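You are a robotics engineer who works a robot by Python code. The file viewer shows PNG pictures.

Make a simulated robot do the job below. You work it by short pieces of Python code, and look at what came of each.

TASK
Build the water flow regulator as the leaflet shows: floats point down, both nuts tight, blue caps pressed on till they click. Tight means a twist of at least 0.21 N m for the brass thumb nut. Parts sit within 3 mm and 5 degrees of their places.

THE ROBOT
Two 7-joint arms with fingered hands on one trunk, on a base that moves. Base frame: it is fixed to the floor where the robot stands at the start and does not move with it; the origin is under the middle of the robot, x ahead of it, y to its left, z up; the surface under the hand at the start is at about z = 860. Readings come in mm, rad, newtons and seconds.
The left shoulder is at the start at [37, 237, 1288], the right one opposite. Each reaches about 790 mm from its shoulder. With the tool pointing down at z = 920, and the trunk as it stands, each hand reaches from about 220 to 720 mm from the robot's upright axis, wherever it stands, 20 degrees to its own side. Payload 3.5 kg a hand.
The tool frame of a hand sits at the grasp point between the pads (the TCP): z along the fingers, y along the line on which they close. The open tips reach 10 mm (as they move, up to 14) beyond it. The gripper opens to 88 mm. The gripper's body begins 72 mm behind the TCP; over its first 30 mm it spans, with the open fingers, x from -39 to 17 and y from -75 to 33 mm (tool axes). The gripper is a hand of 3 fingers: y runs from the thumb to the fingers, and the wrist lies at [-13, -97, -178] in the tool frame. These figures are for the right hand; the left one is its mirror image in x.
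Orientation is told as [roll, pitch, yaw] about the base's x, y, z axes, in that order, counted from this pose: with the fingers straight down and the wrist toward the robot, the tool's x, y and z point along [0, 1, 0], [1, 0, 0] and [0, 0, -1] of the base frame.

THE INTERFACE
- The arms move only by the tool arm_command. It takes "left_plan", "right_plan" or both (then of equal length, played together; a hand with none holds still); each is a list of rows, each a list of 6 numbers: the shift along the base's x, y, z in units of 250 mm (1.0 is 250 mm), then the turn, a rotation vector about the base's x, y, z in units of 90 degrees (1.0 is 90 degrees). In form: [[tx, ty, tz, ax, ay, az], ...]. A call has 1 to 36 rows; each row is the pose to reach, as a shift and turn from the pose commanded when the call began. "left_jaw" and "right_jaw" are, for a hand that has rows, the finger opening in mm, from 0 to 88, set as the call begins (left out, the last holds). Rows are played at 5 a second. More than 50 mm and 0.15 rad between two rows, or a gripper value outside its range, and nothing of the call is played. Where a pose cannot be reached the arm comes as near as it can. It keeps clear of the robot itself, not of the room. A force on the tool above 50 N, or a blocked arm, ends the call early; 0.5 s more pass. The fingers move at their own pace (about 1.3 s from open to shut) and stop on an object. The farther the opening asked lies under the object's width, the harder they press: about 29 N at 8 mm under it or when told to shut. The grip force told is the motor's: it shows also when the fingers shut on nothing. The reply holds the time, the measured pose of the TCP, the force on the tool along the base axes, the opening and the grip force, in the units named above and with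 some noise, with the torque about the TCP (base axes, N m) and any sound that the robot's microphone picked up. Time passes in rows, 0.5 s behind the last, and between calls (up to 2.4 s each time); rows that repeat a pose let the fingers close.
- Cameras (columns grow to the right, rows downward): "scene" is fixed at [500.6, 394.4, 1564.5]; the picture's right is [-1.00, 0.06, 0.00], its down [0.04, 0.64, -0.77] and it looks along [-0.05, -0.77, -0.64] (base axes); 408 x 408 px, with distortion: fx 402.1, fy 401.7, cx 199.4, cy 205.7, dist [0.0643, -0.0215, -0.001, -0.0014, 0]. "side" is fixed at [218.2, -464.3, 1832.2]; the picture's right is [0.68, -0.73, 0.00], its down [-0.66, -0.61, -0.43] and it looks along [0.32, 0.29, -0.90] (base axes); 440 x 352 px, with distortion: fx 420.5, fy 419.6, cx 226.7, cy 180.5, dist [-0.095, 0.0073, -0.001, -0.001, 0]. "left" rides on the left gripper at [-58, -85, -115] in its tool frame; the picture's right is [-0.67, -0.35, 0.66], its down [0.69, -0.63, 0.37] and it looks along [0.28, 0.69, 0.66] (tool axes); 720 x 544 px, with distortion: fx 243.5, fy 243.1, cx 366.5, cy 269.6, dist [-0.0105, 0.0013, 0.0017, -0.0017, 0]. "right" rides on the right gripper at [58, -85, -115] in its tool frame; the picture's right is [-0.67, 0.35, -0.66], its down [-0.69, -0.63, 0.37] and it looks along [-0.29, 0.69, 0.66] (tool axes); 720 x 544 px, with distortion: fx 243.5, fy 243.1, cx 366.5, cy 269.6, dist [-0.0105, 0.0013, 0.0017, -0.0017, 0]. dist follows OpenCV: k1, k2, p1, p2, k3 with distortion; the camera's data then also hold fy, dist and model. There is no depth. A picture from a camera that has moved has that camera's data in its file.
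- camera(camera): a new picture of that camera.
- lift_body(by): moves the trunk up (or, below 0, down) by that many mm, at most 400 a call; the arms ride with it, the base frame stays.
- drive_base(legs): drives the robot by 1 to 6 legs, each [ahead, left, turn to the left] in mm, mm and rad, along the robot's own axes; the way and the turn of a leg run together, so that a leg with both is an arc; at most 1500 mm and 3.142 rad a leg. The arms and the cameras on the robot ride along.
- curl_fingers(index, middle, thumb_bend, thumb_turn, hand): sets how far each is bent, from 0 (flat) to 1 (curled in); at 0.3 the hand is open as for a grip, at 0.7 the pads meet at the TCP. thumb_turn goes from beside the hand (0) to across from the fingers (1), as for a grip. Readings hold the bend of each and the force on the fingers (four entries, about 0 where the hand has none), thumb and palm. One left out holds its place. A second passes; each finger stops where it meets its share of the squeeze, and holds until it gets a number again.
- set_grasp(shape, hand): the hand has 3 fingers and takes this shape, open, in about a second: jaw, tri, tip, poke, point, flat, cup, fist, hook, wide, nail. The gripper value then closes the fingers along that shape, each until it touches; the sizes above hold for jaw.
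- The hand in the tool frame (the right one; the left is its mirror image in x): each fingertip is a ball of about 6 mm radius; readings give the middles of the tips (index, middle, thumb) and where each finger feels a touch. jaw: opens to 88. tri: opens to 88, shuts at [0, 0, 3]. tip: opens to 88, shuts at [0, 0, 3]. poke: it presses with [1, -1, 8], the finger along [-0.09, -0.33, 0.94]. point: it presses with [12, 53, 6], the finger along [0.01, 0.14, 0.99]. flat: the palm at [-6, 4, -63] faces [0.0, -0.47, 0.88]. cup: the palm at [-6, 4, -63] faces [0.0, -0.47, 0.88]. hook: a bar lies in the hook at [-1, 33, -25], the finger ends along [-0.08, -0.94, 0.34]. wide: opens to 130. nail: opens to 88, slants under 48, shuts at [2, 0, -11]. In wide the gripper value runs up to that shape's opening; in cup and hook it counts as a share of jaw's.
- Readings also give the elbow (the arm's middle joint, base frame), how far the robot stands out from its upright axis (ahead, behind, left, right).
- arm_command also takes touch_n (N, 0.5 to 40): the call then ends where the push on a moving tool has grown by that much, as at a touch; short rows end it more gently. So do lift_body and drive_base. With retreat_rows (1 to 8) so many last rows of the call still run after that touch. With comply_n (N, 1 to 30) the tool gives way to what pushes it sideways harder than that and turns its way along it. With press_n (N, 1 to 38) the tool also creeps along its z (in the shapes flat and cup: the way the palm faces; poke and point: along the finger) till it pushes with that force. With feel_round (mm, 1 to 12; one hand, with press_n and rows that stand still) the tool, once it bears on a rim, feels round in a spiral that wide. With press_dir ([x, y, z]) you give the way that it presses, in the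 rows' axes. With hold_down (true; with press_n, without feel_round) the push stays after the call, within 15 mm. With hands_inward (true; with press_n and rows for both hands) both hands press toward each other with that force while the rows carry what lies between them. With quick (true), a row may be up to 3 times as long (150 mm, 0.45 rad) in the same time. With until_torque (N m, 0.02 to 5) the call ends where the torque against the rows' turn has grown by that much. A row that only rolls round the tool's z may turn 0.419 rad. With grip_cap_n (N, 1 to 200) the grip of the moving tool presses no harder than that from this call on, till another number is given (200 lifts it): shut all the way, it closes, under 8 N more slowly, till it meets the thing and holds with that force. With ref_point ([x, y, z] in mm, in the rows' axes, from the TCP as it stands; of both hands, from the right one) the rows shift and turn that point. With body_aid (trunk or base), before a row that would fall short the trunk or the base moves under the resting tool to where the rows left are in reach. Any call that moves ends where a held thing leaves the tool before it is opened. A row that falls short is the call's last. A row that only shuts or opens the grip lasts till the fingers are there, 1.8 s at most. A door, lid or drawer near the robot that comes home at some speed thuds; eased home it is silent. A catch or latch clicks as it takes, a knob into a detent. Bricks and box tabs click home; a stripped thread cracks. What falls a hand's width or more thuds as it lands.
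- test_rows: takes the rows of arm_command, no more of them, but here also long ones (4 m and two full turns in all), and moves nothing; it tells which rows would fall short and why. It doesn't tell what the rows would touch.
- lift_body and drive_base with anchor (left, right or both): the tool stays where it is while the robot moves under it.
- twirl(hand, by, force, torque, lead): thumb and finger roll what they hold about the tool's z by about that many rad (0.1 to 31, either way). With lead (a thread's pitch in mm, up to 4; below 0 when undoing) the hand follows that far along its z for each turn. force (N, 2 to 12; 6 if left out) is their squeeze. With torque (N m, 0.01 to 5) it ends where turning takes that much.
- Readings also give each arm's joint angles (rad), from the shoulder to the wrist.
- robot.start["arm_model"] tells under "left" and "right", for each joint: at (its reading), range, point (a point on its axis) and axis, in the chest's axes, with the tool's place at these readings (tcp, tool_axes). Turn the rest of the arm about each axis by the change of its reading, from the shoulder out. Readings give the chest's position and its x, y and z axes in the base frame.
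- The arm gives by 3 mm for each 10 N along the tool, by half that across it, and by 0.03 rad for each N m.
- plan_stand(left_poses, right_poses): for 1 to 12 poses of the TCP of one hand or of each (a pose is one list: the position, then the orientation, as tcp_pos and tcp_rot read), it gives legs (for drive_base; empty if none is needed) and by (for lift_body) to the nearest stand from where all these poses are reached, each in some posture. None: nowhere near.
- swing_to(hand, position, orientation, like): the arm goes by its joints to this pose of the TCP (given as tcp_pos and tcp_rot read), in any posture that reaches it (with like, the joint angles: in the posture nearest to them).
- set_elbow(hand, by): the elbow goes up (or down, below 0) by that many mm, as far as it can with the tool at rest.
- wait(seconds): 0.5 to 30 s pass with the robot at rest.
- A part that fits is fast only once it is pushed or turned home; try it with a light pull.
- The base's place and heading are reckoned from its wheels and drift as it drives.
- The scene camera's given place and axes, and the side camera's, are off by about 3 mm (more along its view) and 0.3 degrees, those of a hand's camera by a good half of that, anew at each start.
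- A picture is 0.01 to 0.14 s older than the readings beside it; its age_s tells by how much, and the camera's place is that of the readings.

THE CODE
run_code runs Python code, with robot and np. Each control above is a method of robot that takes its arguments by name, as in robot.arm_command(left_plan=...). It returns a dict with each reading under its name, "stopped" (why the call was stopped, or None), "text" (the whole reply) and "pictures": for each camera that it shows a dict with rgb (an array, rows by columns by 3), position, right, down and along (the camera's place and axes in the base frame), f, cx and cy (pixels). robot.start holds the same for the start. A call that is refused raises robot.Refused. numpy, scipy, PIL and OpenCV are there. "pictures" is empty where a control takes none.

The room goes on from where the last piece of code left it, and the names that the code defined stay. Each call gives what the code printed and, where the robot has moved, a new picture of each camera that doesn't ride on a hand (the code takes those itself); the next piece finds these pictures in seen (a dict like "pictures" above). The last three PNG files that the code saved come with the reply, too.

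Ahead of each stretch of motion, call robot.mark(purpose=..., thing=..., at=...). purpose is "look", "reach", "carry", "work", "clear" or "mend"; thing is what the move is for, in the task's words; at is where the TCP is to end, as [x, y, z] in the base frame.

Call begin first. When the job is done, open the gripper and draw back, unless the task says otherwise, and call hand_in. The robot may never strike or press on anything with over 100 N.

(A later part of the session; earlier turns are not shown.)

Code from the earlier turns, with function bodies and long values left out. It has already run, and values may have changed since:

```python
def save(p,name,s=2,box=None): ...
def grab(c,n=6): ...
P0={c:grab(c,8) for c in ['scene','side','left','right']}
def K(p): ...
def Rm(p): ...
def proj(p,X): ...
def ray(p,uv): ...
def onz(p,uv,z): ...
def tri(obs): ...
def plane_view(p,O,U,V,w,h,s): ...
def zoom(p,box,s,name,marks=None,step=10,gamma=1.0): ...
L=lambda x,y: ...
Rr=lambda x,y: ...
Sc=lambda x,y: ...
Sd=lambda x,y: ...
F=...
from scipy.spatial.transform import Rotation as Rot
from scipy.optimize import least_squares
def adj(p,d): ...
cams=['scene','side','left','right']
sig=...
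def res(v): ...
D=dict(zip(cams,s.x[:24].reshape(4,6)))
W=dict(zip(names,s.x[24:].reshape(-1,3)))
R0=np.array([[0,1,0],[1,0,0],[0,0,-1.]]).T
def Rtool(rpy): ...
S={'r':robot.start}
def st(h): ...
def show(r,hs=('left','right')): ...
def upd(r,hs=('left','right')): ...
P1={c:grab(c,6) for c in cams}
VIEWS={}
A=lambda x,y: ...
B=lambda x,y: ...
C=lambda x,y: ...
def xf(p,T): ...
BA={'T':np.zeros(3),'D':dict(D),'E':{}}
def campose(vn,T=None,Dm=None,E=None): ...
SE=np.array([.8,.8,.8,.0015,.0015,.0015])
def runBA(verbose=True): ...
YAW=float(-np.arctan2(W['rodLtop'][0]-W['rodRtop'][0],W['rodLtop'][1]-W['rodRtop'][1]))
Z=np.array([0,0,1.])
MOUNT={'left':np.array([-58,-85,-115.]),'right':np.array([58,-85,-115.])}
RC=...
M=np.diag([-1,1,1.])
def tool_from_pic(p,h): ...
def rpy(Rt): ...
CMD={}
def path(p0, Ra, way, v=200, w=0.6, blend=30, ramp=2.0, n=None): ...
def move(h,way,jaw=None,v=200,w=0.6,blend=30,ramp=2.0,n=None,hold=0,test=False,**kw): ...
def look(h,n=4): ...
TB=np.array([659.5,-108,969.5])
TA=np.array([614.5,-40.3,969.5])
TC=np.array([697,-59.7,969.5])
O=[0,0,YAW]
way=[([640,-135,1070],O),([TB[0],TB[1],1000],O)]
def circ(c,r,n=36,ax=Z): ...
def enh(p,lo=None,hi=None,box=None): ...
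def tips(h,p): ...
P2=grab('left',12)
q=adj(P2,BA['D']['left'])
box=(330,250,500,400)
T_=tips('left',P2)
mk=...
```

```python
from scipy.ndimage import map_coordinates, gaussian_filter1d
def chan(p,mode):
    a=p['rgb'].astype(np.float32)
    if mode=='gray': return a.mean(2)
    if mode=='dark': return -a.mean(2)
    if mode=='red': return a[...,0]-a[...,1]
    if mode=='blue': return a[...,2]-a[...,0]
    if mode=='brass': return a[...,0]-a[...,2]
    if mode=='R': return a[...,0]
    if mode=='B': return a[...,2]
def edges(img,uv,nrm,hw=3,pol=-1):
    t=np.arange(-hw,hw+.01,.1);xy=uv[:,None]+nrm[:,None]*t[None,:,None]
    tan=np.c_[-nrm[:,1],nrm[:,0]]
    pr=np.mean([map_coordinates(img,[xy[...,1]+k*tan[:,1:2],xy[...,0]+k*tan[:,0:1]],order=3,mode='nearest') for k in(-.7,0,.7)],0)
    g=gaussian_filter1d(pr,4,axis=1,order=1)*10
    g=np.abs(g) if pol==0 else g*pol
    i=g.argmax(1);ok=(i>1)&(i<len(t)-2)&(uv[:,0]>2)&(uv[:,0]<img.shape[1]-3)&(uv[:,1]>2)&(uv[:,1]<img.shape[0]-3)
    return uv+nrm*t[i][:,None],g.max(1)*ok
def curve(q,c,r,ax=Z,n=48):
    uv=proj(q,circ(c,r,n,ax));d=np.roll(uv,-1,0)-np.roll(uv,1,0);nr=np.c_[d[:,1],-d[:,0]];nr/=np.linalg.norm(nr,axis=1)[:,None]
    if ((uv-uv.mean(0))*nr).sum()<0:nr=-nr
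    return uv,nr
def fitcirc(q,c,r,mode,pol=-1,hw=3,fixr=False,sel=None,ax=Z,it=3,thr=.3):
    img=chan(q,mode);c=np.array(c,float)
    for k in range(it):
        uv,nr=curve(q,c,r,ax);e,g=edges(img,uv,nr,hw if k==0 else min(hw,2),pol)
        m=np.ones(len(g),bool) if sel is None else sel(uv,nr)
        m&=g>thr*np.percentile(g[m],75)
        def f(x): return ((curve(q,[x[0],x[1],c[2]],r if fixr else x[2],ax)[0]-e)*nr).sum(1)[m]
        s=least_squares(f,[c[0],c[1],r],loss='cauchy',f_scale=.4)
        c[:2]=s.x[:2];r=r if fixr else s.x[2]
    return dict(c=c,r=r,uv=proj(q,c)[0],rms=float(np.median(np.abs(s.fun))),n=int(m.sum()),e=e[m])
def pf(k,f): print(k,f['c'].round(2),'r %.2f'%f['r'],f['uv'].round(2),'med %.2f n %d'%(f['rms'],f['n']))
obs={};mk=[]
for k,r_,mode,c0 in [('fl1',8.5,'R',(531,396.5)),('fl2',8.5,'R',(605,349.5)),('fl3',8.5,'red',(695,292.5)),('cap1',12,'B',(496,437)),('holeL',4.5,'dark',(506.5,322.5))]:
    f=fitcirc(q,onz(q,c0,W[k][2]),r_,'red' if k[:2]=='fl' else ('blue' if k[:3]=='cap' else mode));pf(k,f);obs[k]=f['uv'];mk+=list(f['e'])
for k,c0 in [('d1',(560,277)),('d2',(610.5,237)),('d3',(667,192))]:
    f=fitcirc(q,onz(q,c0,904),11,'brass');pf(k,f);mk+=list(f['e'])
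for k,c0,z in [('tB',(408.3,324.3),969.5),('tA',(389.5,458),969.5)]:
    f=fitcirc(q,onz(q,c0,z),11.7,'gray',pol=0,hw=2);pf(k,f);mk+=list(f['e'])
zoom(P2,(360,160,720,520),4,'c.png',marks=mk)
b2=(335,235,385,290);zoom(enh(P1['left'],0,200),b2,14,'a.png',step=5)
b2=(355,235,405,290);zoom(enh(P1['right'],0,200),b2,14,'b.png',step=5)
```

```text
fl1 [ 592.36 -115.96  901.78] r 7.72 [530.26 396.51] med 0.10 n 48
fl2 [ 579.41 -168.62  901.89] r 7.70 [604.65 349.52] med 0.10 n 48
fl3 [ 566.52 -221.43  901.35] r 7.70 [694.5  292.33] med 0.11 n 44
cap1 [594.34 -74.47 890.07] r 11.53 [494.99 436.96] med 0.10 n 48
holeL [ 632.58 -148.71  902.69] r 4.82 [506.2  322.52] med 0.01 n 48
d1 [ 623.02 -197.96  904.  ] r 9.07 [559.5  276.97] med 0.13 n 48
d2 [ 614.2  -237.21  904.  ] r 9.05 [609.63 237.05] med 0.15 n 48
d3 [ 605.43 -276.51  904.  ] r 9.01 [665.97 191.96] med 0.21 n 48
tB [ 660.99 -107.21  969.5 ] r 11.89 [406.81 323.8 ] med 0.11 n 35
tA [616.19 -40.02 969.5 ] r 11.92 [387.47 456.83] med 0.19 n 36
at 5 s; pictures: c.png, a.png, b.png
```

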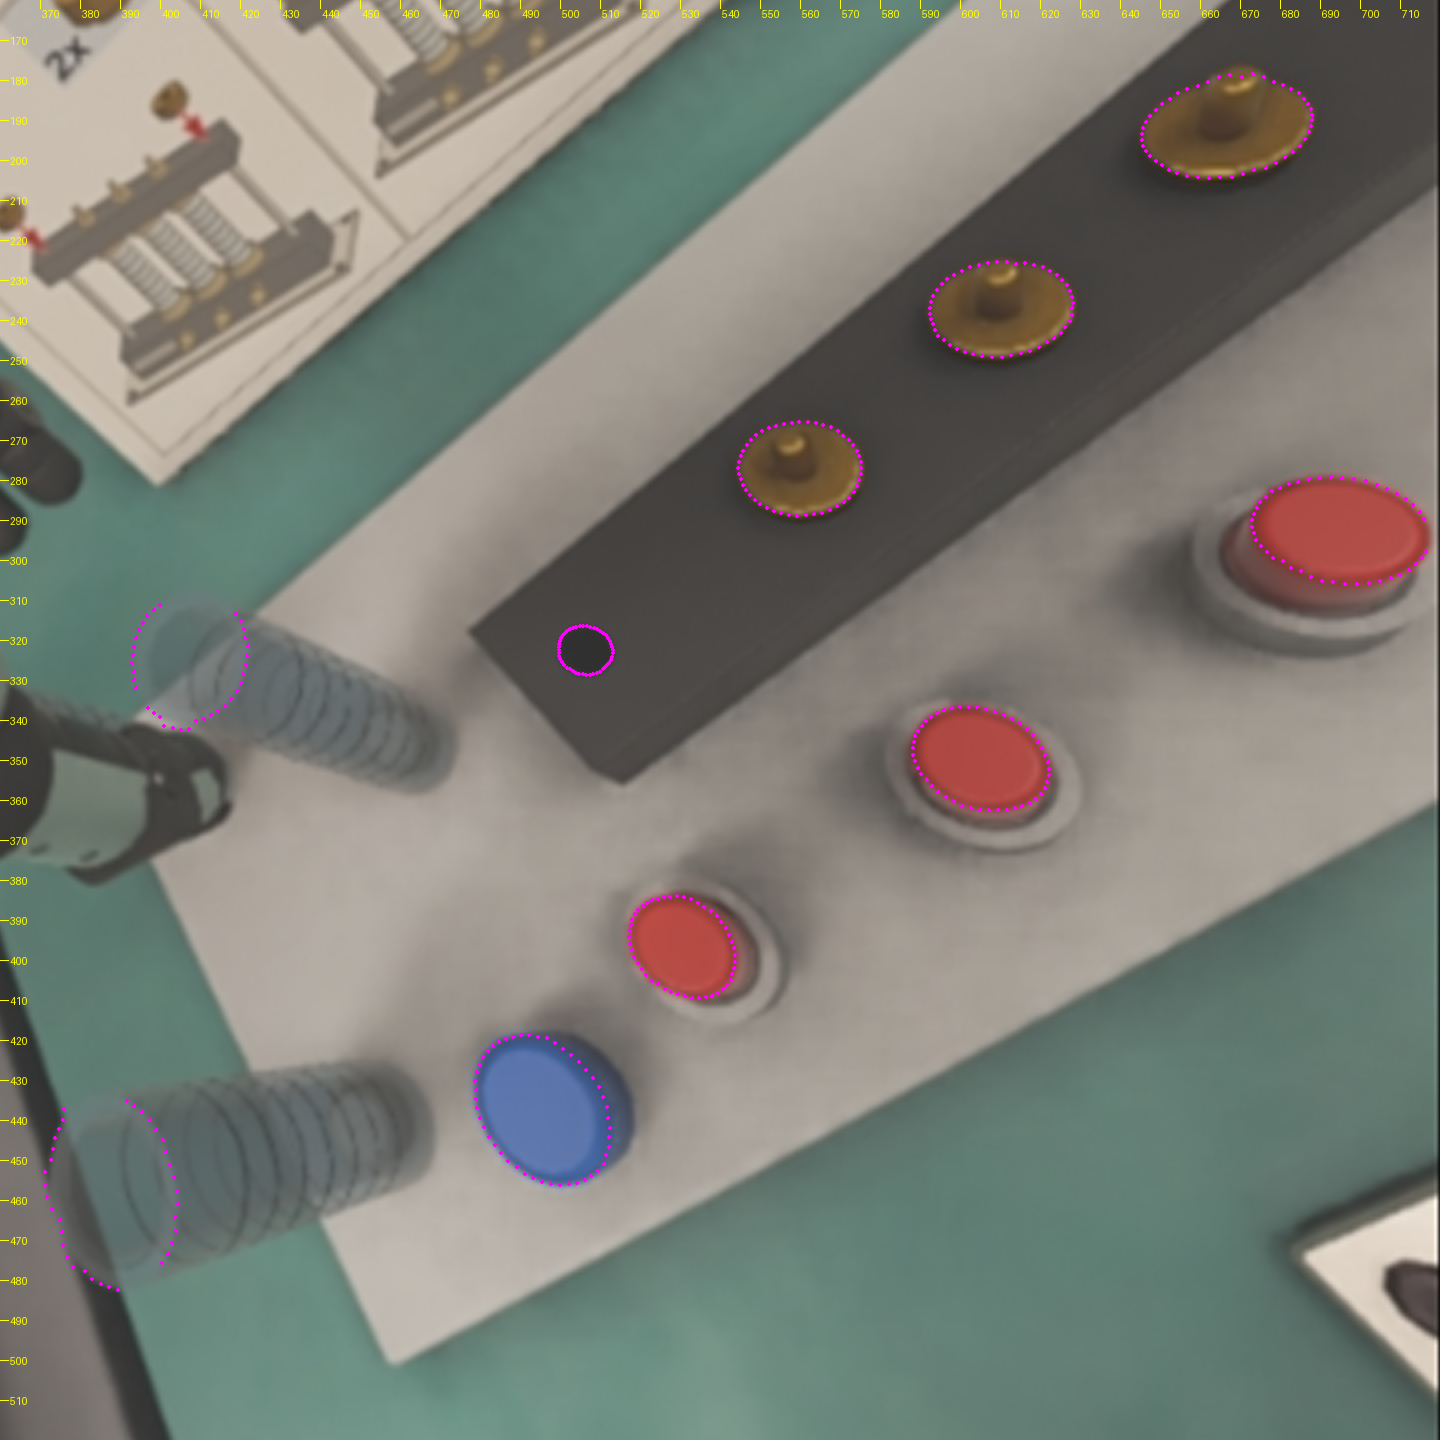

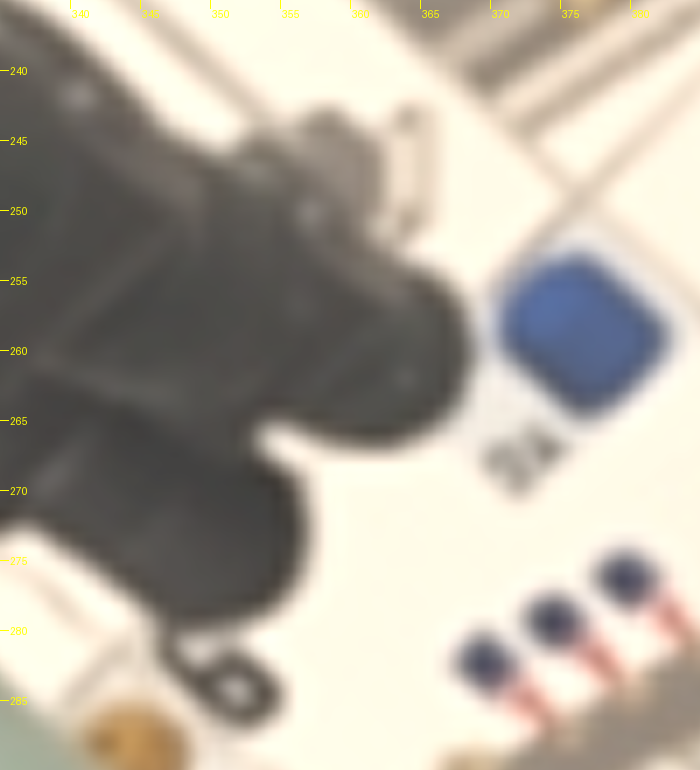

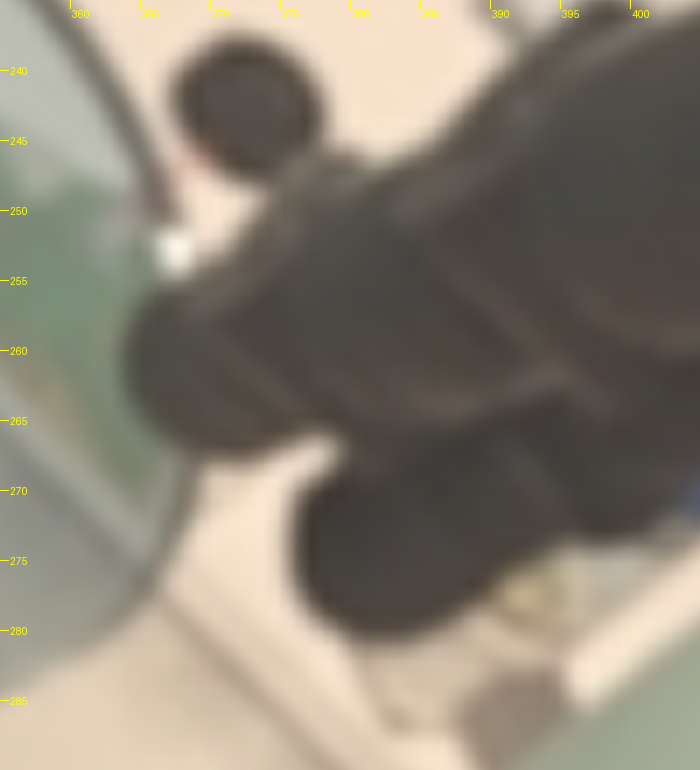

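```python
obs['bar_fl']=(360+467/4,160+631/4);obs['tray_nl']=(360+392/4,160+1367/4)
VIEWS['2left']=dict(pic=P2,cam='left',pre=False,obs=obs)
VIEWS['1left']['obs'].pop('bar_nr',None)
TIPS={'left':[((-4.8,49.3,2.2),(361.3,259.6)),((8.5,50.2,2.9),(349.3,272.3)),((-4.9,28.7,3.4),(372.3,278.2)),((8.7,28.7,3.1),(358.7,290.8))],
      'right':[((4.8,49.3,2.2),(371.3,260.7)),((-8.5,50.2,2.9),(383.4,273.0))]}
def toolcam(h,d):
    p=dict(P1[h]);p['position']=MOUNT[h];p['right'],p['down'],p['along']=RC[h];return adj(p,d)
def runBA(verbose=True):
    names=sorted({k for v in VIEWS.values() for k in v['obs']})
    idx={k:i for i,k in enumerate(names)}
    hv=[n for n,v in VIEWS.items() if v['cam'] in('left','right')]
    x0=np.r_[BA['T'],np.concatenate([BA['D'][c] for c in cams]),np.concatenate([BA['E'].get(n,np.zeros(6)) for n in hv]),np.concatenate([W[k] for k in names])]
    def un(x):
        return x[:3],dict(zip(cams,x[3:27].reshape(4,6))),dict(zip(hv,x[27:27+6*len(hv)].reshape(-1,6))),x[27+6*len(hv):].reshape(-1,3)
    def f(x):
        T,Dm,E,X=un(x);out=[T/[10,10,.02]]+[Dm[c]/sig[c] for c in cams]+[E[n]/SE for n in hv]
        for h in TIPS:
            out.append((proj(toolcam(h,Dm[h]),[t[0] for t in TIPS[h]])-np.array([t[1] for t in TIPS[h]])).ravel()/.8)
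        for n,v in VIEWS.items():
            ks=list(v['obs']);q=campose(n,T,Dm,E)
            w=np.array([0.7 if k.startswith(('rodLbot','rodRbot','bar_','tray','nut')) else .3 for k in ks])
            out.append(((proj(q,X[[idx[k] for k in ks]])-np.array([v['obs'][k] for k in ks]))/w[:,None]).ravel())
        return np.concatenate(out)
    s=least_squares(f,x0,loss='soft_l1',x_scale='jac')
    T,Dm,E,X=un(s.x);BA.update(T=T,D=Dm,E=E);W.update(dict(zip(names,X)))
    if verbose:
        print('T',T,'cost',s.cost)
        for c in cams: print(c,Dm[c])
        for n in hv: print(n,E[n])
        for h in TIPS: print(h,'tips',(proj(toolcam(h,Dm[h]),[t[0] for t in TIPS[h]])-np.array([t[1] for t in TIPS[h]])).round(1).tolist())
        for n,v in VIEWS.items():
            q=campose(n)
            bad=[(k,(proj(q,W[k])[0]-uv).round(1).tolist()) for k,uv in v['obs'].items() if np.abs(proj(q,W[k])[0]-uv).max()>.6]
            if bad: print(n,bad)
runBA()
for k in W: print(k,W[k].round(1),end='; ')
def tool_of(q,h):
    # tool pose from a corrected camera pose
    c=toolcam(h,BA['D'][h]);Rt=Rot.from_matrix(Rm(q).T@Rm(c)).as_matrix()
    return q['position']-Rt@c['position'],Rt
q=campose('2left');tp,Rt=tool_of(q,'left');print('\ntool',tp,rpy(Rt))
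for k,c0 in [('tB',(406.8,323.8)),('tA',(387.5,456.8))]:
    for z in (966,969,972):
        f=fitcirc(q,onz(q,c0,z),11.9,'gray',pol=0,hw=1.5);pf(k,f)
for k,c0 in [('tB',(461.8,345.8)),('tA',(455,441))]:
    f=fitcirc(q,onz(q,c0,869),11.9,'dark',pol=-1,hw=2.5,fixr=True,sel=lambda uv,nr:nr[:,0]>-.05);pf(k+'bot',f)
```

```text
T [ 0.5511 -2.7551 -0.0006] cost 25.395964229887355
scene [ 0.9354 -0.3335 -4.47   -0.0007  0.     -0.0009]
side [-1.0871 -4.6609 -2.358   0.0005  0.0012 -0.0026]
left [-0.9053  2.0072  2.2399 -0.      0.0016 -0.0023]
right [ 1.1127  1.0582 -0.0189  0.0004 -0.0011  0.0021]
0left [ 0.0509  0.0392 -0.1645 -0.0004 -0.0001 -0.0001]
0right [ 0.2528 -0.0317  0.0895  0.     -0.0011  0.001 ]
1left [ 0.3207 -0.2489  0.6042 -0.      0.0003 -0.0006]
1right [-0.204  -0.0361 -0.1358 -0.0001  0.0008 -0.0004]
2left [ 0.      0.1577 -0.2253  0.0002 -0.0001  0.0002]
left tips [[-0.5, 0.4], [0.4, -0.6], [-0.4, 0.1], [0.1, 0.2]]
right tips [[0.6, 0.6], [-0.4, -0.3]]
0side [('rodRtop', [0.0, -0.8])]
0right [('tray_nl', [-0.7, 0.0])]
scr_nl [ 443.5 -122.1  866.9]; scr_fl [ 513.5 -139.1  867.2]; scr_nr [ 388.6 -347.5  867. ]; scr_fr [ 458.6 -364.7  867.1]; ring1 [ 460.1 -204.4  912.8]; ring2 [ 450.6 -243.3  912.9]; ring3 [ 441.2 -282.3  912.6]; rodLtop [ 472.1 -155.9 1041.5]; rodRtop [ 429.9 -330.7 1040.1]; rodLbot [ 472.4 -156.   901.9]; rodRbot [ 429.9 -330.9  902.1]; holeL [ 633.4 -146.9  900.9]; holeR [ 594.9 -322.4  899.8]; fl1 [ 592.8 -113.8  899.9]; fl2 [ 579.7 -167.1  899.9]; fl3 [ 566.7 -220.6  899.4]; cap1 [594.7 -72.  888.1]; cap2 [ 489.5 -483.6  887.1]; cap3 [ 488.2 -526.4  887.3]; nut1 [ 567.8 -397.3  884.1]; nut2 [ 578.9 -477.3  884.8]; tray_nl [588.8  -5.1 867.1]; tray_nr [ 455.7 -553.3  865.6]; tray_fr [ 601.3 -588.9  867.3]; tAtop [613.4 -36.9 970.9]; tBtop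 [ 658.1 -104.1  969.2]; tCtop [695.9 -55.4 969.5]; tAbot [616.  -34.3 870.6]; tBbot [ 661.6 -102.4  871. ]; tCbot [698.3 -54.6 872.3]; bar_nl [ 618.2 -129.9  901.3]; bar_fl [ 654.2 -136.6  899.8]; bar_fr [ 609.1 -340.7  899.7]; bar_nr [ 573.9 -332.3  900.5]; stem1 [ 620.5 -193.4  919.7]; stem2 [ 611.5 -230.7  922.6]; stem3 [ 603.  -269.7  921.9]; 
tool [ 659.4276 -106.419  1003.0506] [-0.0008  0.0011 -0.2389]
tB [ 663.64 -104.44  966.  ] r 12.18 [406.83 323.79] med 0.11 n 35
tB [ 661.65 -105.15  969.  ] r 11.93 [406.84 323.8 ] med 0.13 n 37
tB [ 659.69 -105.86  972.  ] r 11.70 [406.83 323.8 ] med 0.11 n 35
tA [617.63 -35.51 966.  ] r 12.23 [387.5  456.81] med 0.19 n 36
tA [616.58 -37.59 969.  ] r 11.99 [387.5  456.81] med 0.19 n 36
tA [615.51 -39.68 972.  ] r 11.75 [387.5  456.81] med 0.20 n 36
tBbot [ 661.7 -104.9  869. ] r 11.90 [462.   345.84] med 0.19 n 22
tAbot [616.54 -37.34 869.  ] r 11.90 [455.24 440.34] med 0.11 n 25
at 5 s; pictures: none, as the robot has not moved
```

```python
YAW=float(-np.arctan2(W['scr_nl'][0]+W['scr_fl'][0]-W['scr_nr'][0]-W['scr_fr'][0],W['scr_nl'][1]+W['scr_fl'][1]-W['scr_nr'][1]-W['scr_fr'][1]));print(YAW)
Uh=np.array([np.cos(YAW),np.sin(YAW),0]);Vh=np.array([-np.sin(YAW),np.cos(YAW),0]);O=[0,0,YAW]
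CMD['left']=(tp,Rt)
TB=np.array([662.4,-104.7,968]);TA=np.array([616.9,-36.9,968])
g=TB-1.2*Vh-18*Z
robot.mark(purpose='reach',thing='tube',at=g.round(1).tolist())
move('left',[(g+35*Z,O),(g,O)],v=100,blend=10)
def grip(h,w,cap=None,n=1,**kw):
    a={h+'_plan':[[0]*6]*n,h+'_jaw':w}
    if cap: a['grip_cap_n']=cap
    r=upd(robot.arm_command(**a,**kw),(h,));print('  tips',r[h+'_fingertips'],r[h+'_finger forces']);return r
Pa=look('left',6)
qa=adj(Pa,BA['D']['left'])
box=(320,250,500,400)
zoom(enh(Pa,box=box),box,7,'a.png',marks=proj(qa,np.vstack([circ(TB,12),circ(TB-101*Z,12)])))
```

```text
-0.23888597726938213
t 6.6 stopped: None
  left [661.4, -106.5, 947.3] [-0.003, 0.003, -0.238] F [-0.3, -0.9, 0.9] T [0.01, 0.01, 0.02] w 45.6 gf 0.0
  > left joints allow a turn about the tool's z of: [1.571, -1.745]
 cam-tcp [ 661.2 -104.9  947.7] [-0.0006  0.003  -0.2386]  cmd [ 662.1 -105.9  950. ]  read [ 661.4 -106.5  947.3] elbow [369.7, 133.3, 1087.7] q [0.7, 0.492, -0.518, 1.457, 0.82, -1.499, 1.068]
at 7 s; pictures: scene, side, a.png
```

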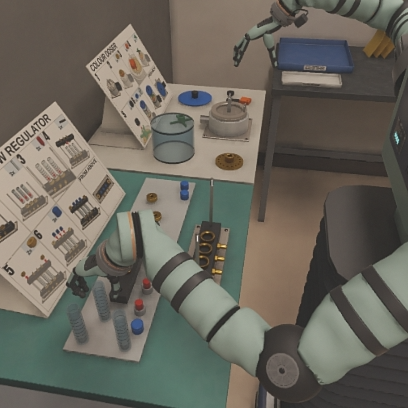

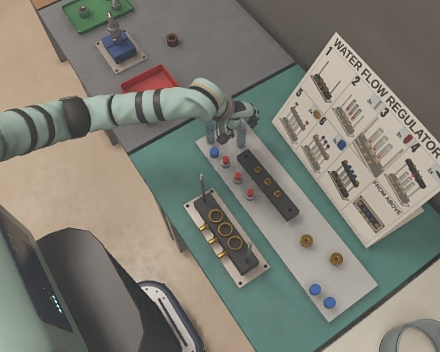

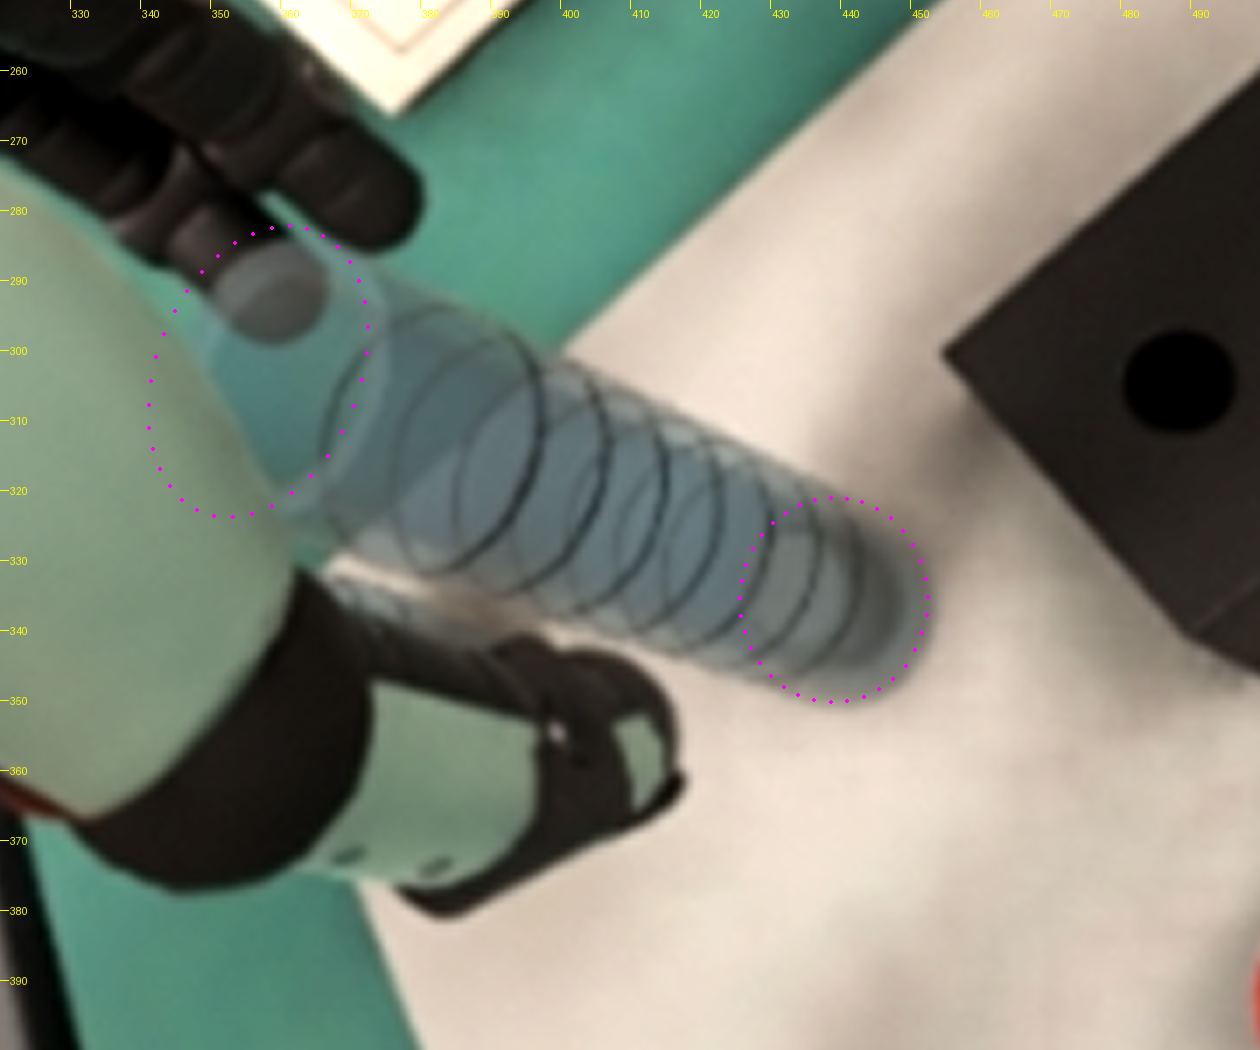

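```python
CMD['left']=(np.array([661.3,-105.2,947.5]),Rtool([-0.0007,0.002,-0.2388]))
grip('left',10,cap=12)
Pb=look('left',6)
qb=adj(Pb,BA['D']['left'])
zoom(enh(Pb,box=box),box,7,'a.png',marks=proj(qb,np.vstack([circ(TB-1*Z,12),circ(TB-101*Z,12)])))
```

```text
t 8.0 stopped: None
  left [661.4, -106.4, 947.5] [-0.003, 0.003, -0.238] F [-0.4, 0.8, -0.1] T [0.0, -0.04, 0.01] w 17.1 gf 8.3
  > left joints allow a turn about the tool's z of: [1.571, -1.745]
  tips [[-5.6, 13.5, 4.0], [9.8, 12.9, 2.4], [0.3, -16.4, 2.8]] [6.6, 2.2, 0.1, 0.0, 8.8, 0.1]
 cam-tcp [ 661.1 -104.7  947.9] [-0.0008  0.003  -0.2383]  cmd [ 661.3 -105.2  947.5]  read [ 661.4 -106.4  947.5] elbow [369.7, 133.3, 1087.7] q [0.7, 0.492, -0.518, 1.457, 0.82, -1.499, 1.068]
at 8 s; pictures: scene, side, a.png
```

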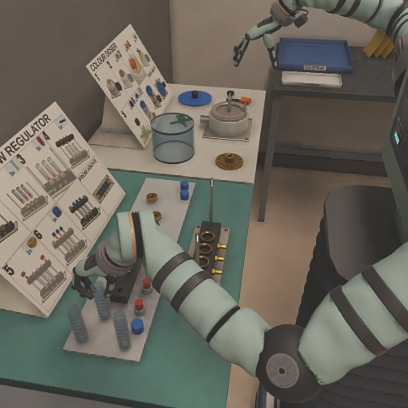

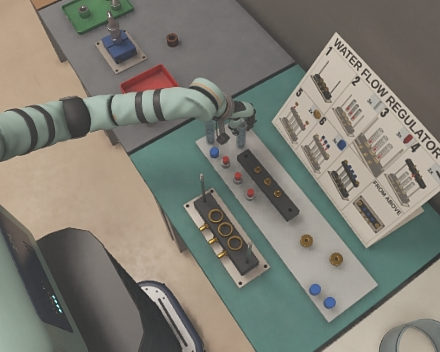

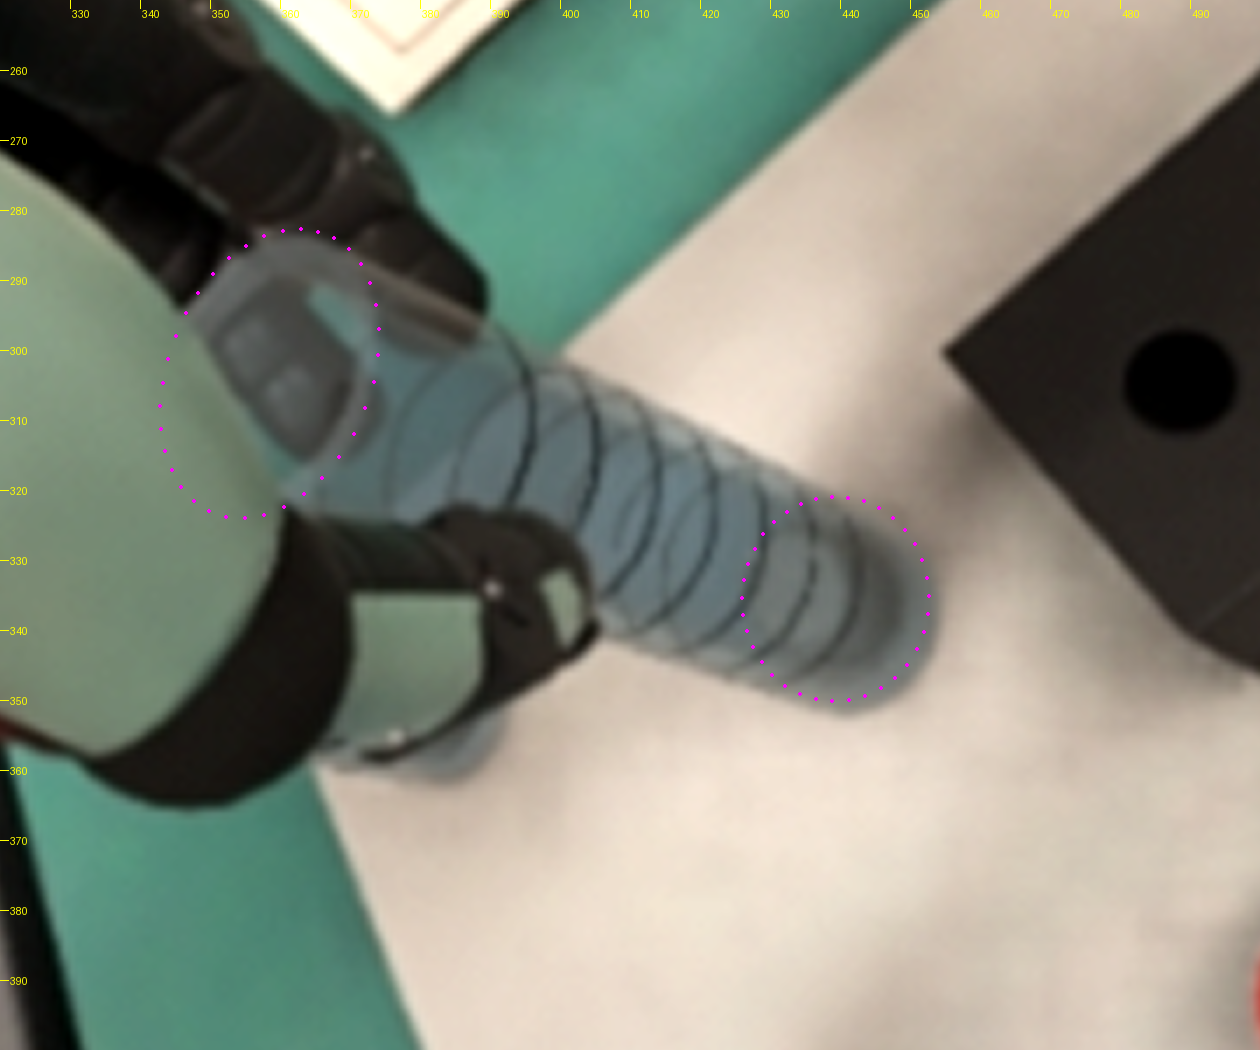

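```python
C0=(W['ring1']+W['ring2']+W['ring3'])/3;C0[2]=0
def T(u,v,z): return C0+u*Uh+v*Vh+z*Z
def uvz(p): d=np.array(p)-C0;return np.array([d@Uh,d@Vh,d[2]])
p0=CMD['left'][0]
tgt=T(0,-41,1003)
way=[(p0+85*Z,O),(T(25,-30,1030),O),(tgt,O)]
move('left',way,test=True,blend=35)
robot.mark(purpose='carry',thing='tube',at=T(0,-41,983).round(1).tolist())
move('left',way,blend=35,v=180,ramp=2.5)
P3=look('left',8)
q3=adj(P3,BA['D']['left'])
zoom(P3,(300,200,660,544),4,'a.png',marks=proj(q3,np.vstack([circ(W[k],17.5) for k in('ring1','ring2','ring3')]+[W[k] for k in ('scr_nr','scr_fr','scr_nl','scr_fl','rodLtop','rodRtop','rodRbot')])))
```

```text
12 every row is in reach
left fingertips at the last pose, as now bent (base frame): [[454.0, -292.0, 1000.0], [456.0, -277.0, 1000.0], [426.0, -279.0, 1001.0]]
t 11.1 stopped: None
  left [440.9, -284.1, 1004.0] [0.001, -0.004, -0.236] F [0.2, -0.6, 0.0] T [0.0, 0.0, -0.03] w 16.1 gf 8.2
  > left joints allow a turn about the tool's z of: [5.585, -0.349]
 cam-tcp [ 440.6 -282.2 1004.3] [-0.0009 -0.0033 -0.2369]  cmd [ 440.9 -283.2 1003. ]  read [ 440.9 -284.1 1004. ] elbow [373.6, 24.7, 1091.3] q [0.883, 0.213, -1.0, 1.869, 1.091, -2.323, 2.149]
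at 11 s; pictures: scene, side, a.png
```

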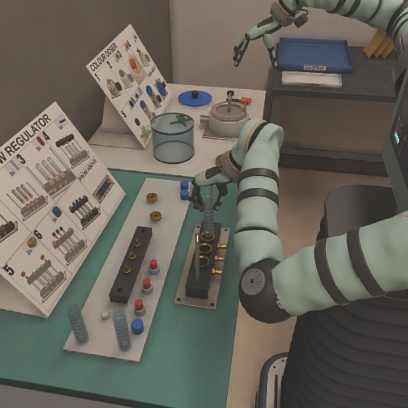

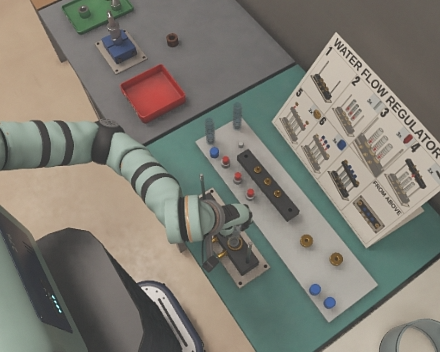

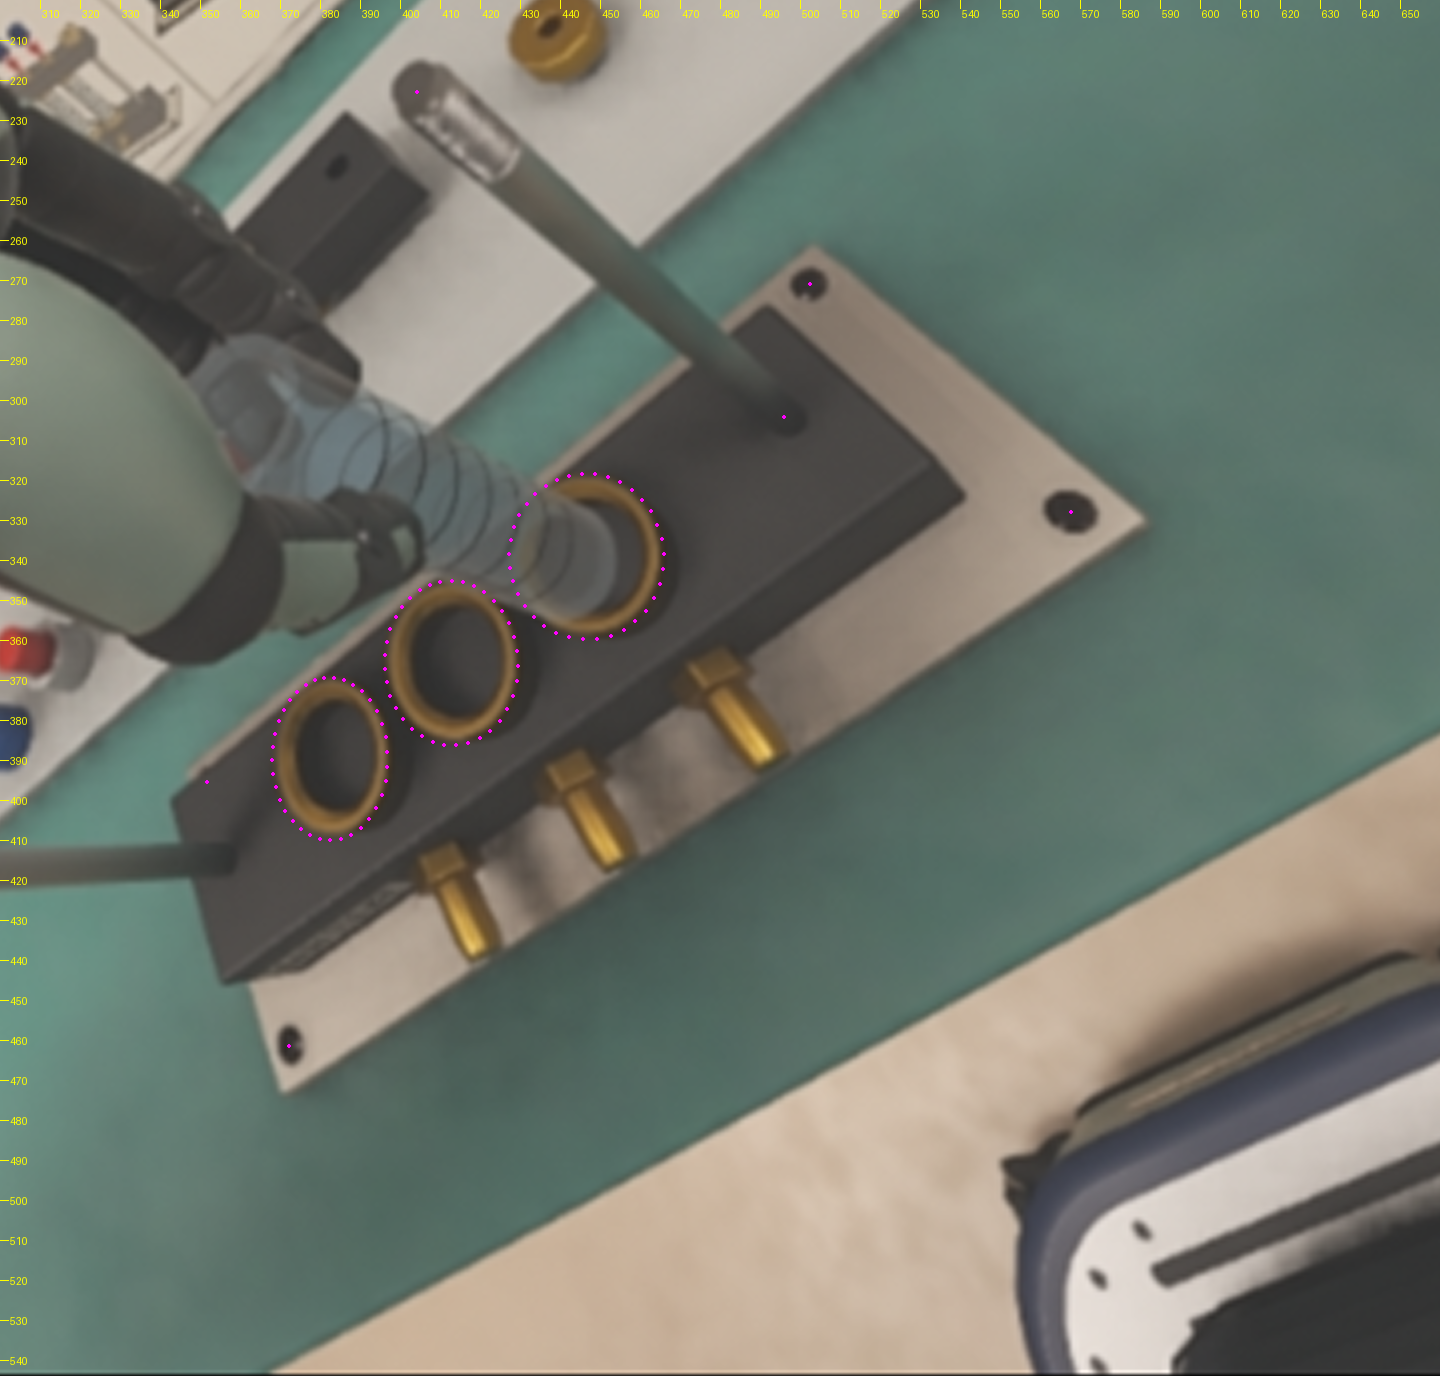

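```python
tp,Rt=tool_of(q3,'left');print('tool',uvz(tp),rpy(Rt))
box=(335,270,475,375)
mk=[]
for k in ('ring1','ring2'):
    f=fitcirc(q3,W[k],17,'brass');pf(k,f);print('   ',uvz(f['c']))
zb=tp[2]-80.7
f=fitcirc(q3,onz(q3,(440.5,337),zb),12,'gray',pol=-1,hw=2.5,fixr=True,sel=lambda uv,nr:nr[:,0]>.15);pf('bot',f);print(uvz(f['c']));mk+=list(curve(q3,f['c'],12)[0]);cb=f['c']
f=fitcirc(q3,onz(q3,(358.5,303.5),zb+100),12,'gray',pol=-1,hw=2.5,fixr=True,sel=lambda uv,nr:(nr[:,0]>-.6)&(nr[:,1]<.8));pf('top',f);print(uvz(f['c']));mk+=list(curve(q3,f['c'],12)[0]);ct=f['c']
zoom(enh(P3,box=box),box,10,'a.png',marks=mk)
zoom(enh(P3,box=box),box,10,'b.png')
```

```text
tool [  -0.5435  -40.0762 1004.3298] [-0.0009 -0.0033 -0.2369]
ring1 [ 460.   -205.33  912.77] r 16.67 [382.4  388.39] med 0.19 n 48
    [  0.1427  39.1719 912.7684]
ring2 [ 450.61 -243.85  912.85] r 16.64 [412.34 364.64] med 0.11 n 48
    [  0.1323  -0.4752 912.8541]
bot [ 439.16 -280.22  923.63] r 12.00 [440.01 339.64] med 0.08 n 21
[ -2.3939 -38.5223 923.6298]
top [ 441.15 -282.12 1023.63] r 12.00 [358.01 303.27] med 0.20 n 19
[  -0.0045  -39.8945 1023.6298]
at 11 s; pictures: a.png, b.png
```

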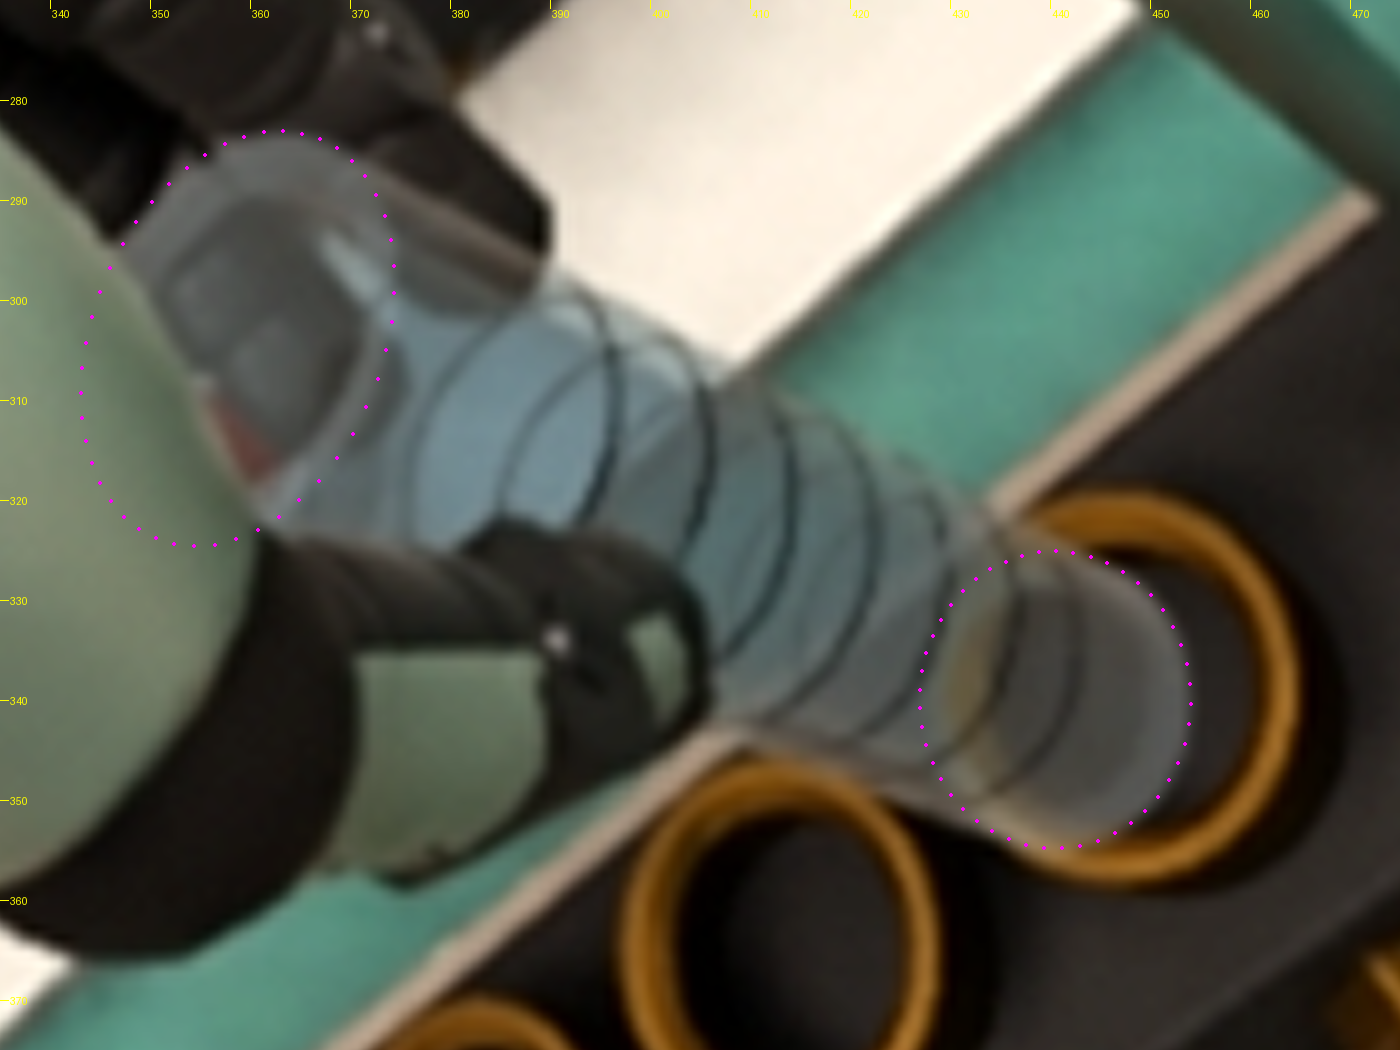

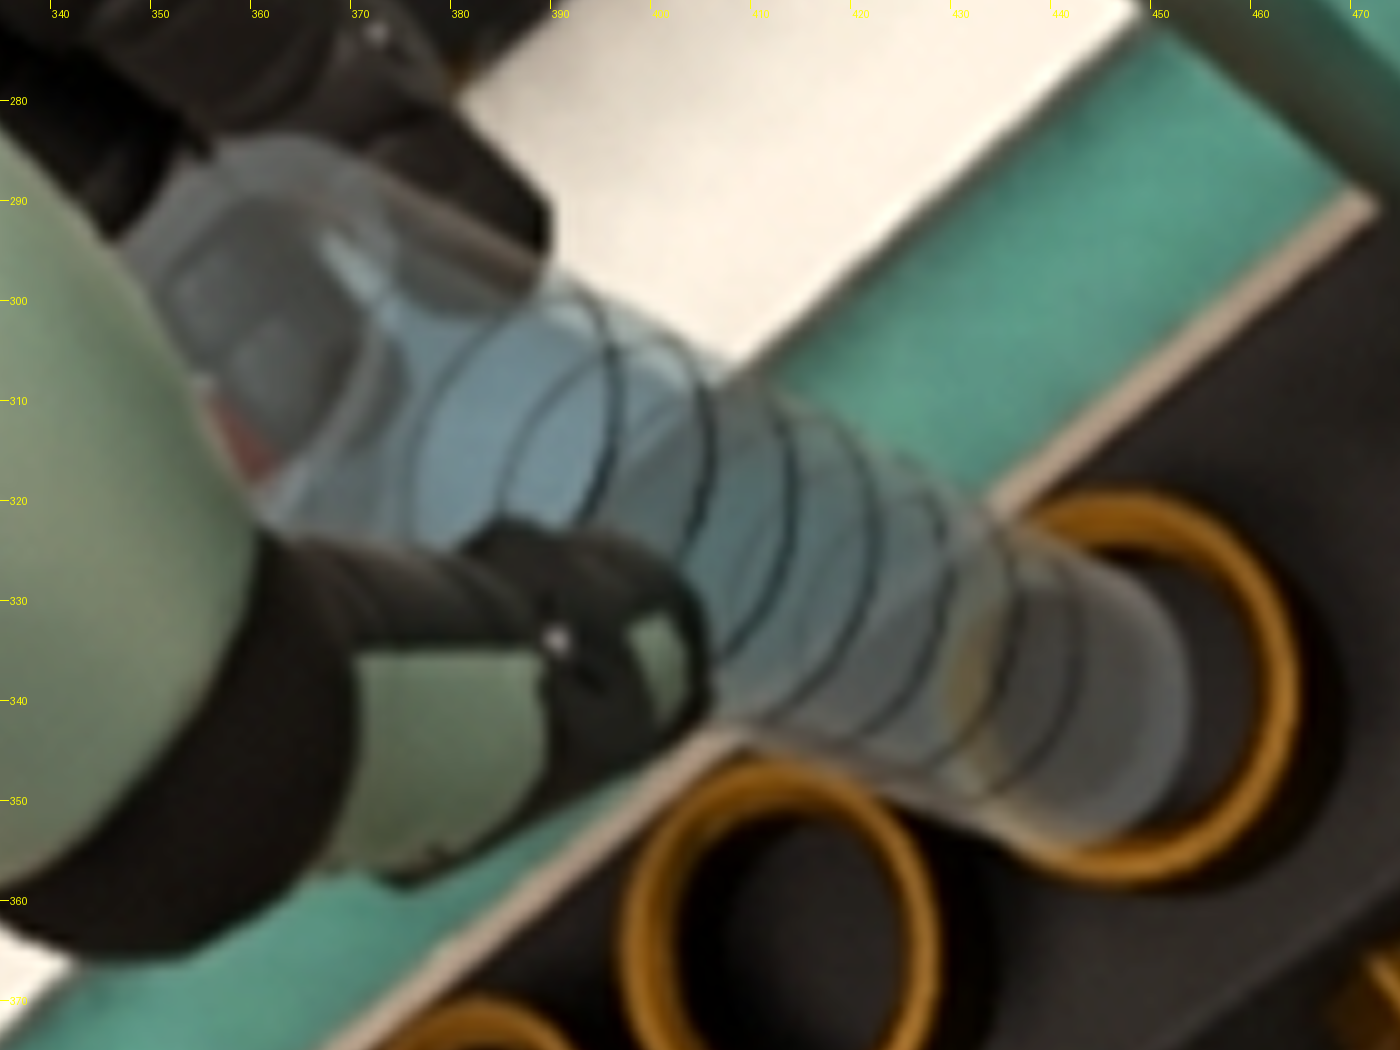

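```python
def aligned(h,tp,bot,top,goal):
    ax=(top-bot)/np.linalg.norm(top-bot);dR=Rot.from_rotvec(np.cross(ax,Z)).as_matrix()
    newtp=goal+dR@(tp-bot)
    return CMD[h][0]+newtp-tp, rpy(dR@CMD[h][1])
p,o=aligned('left',tp,cb,ct,T(0.1,-40.4,916));print(uvz(p),o)
robot.mark(purpose='carry',thing='tube',at=(p-14*Z).round(1).tolist())
r=move('left',[(p,o),(p-19*Z,o)],v=25,w=.15,blend=1,ramp=.5,touch_n=4)
P4=look('left',6);q4=adj(P4,BA['D']['left']);print(uvz(tool_of(q4,'left')[0]))
zoom(enh(P4,box=box),box,8,'a.png')
```

```text
[  0.5659 -41.7704 995.4051] [-0.0137 -0.0239 -0.2387]
t 13.1 stopped: stopped in row 6 (left hand): the force on the tool changed by as much as was asked; the commanded pose now lies on the row's line, as far along as the tool got
  left [440.9, -284.5, 979.6] [-0.016, -0.025, -0.236] F [1.0, 0.6, 0.9] T [-0.02, -0.01, 0.0] w 16.3 gf 11.1
  > left joints allow a turn about the tool's z of: [5.585, -0.524]
  > stopped in row 6 (left hand): the force on the tool changed by as much as was asked; the commanded pose now lies on the row's line, as far along as the tool got
  CMD reset to [ 440.5 -285.2  980.1]
 cam-tcp [ 440.5 -285.2  980.1] [-0.0163 -0.025  -0.2379]  cmd [ 440.5 -285.2  980.1]  read [ 440.9 -284.5  979.6] elbow [370.7, 32.3, 1090.1] q [0.862, 0.232, -1.061, 1.848, 0.974, -2.192, 2.112]
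[  0.1036 -43.0134 980.1289]
at 13 s; pictures: scene, side, a.png
```

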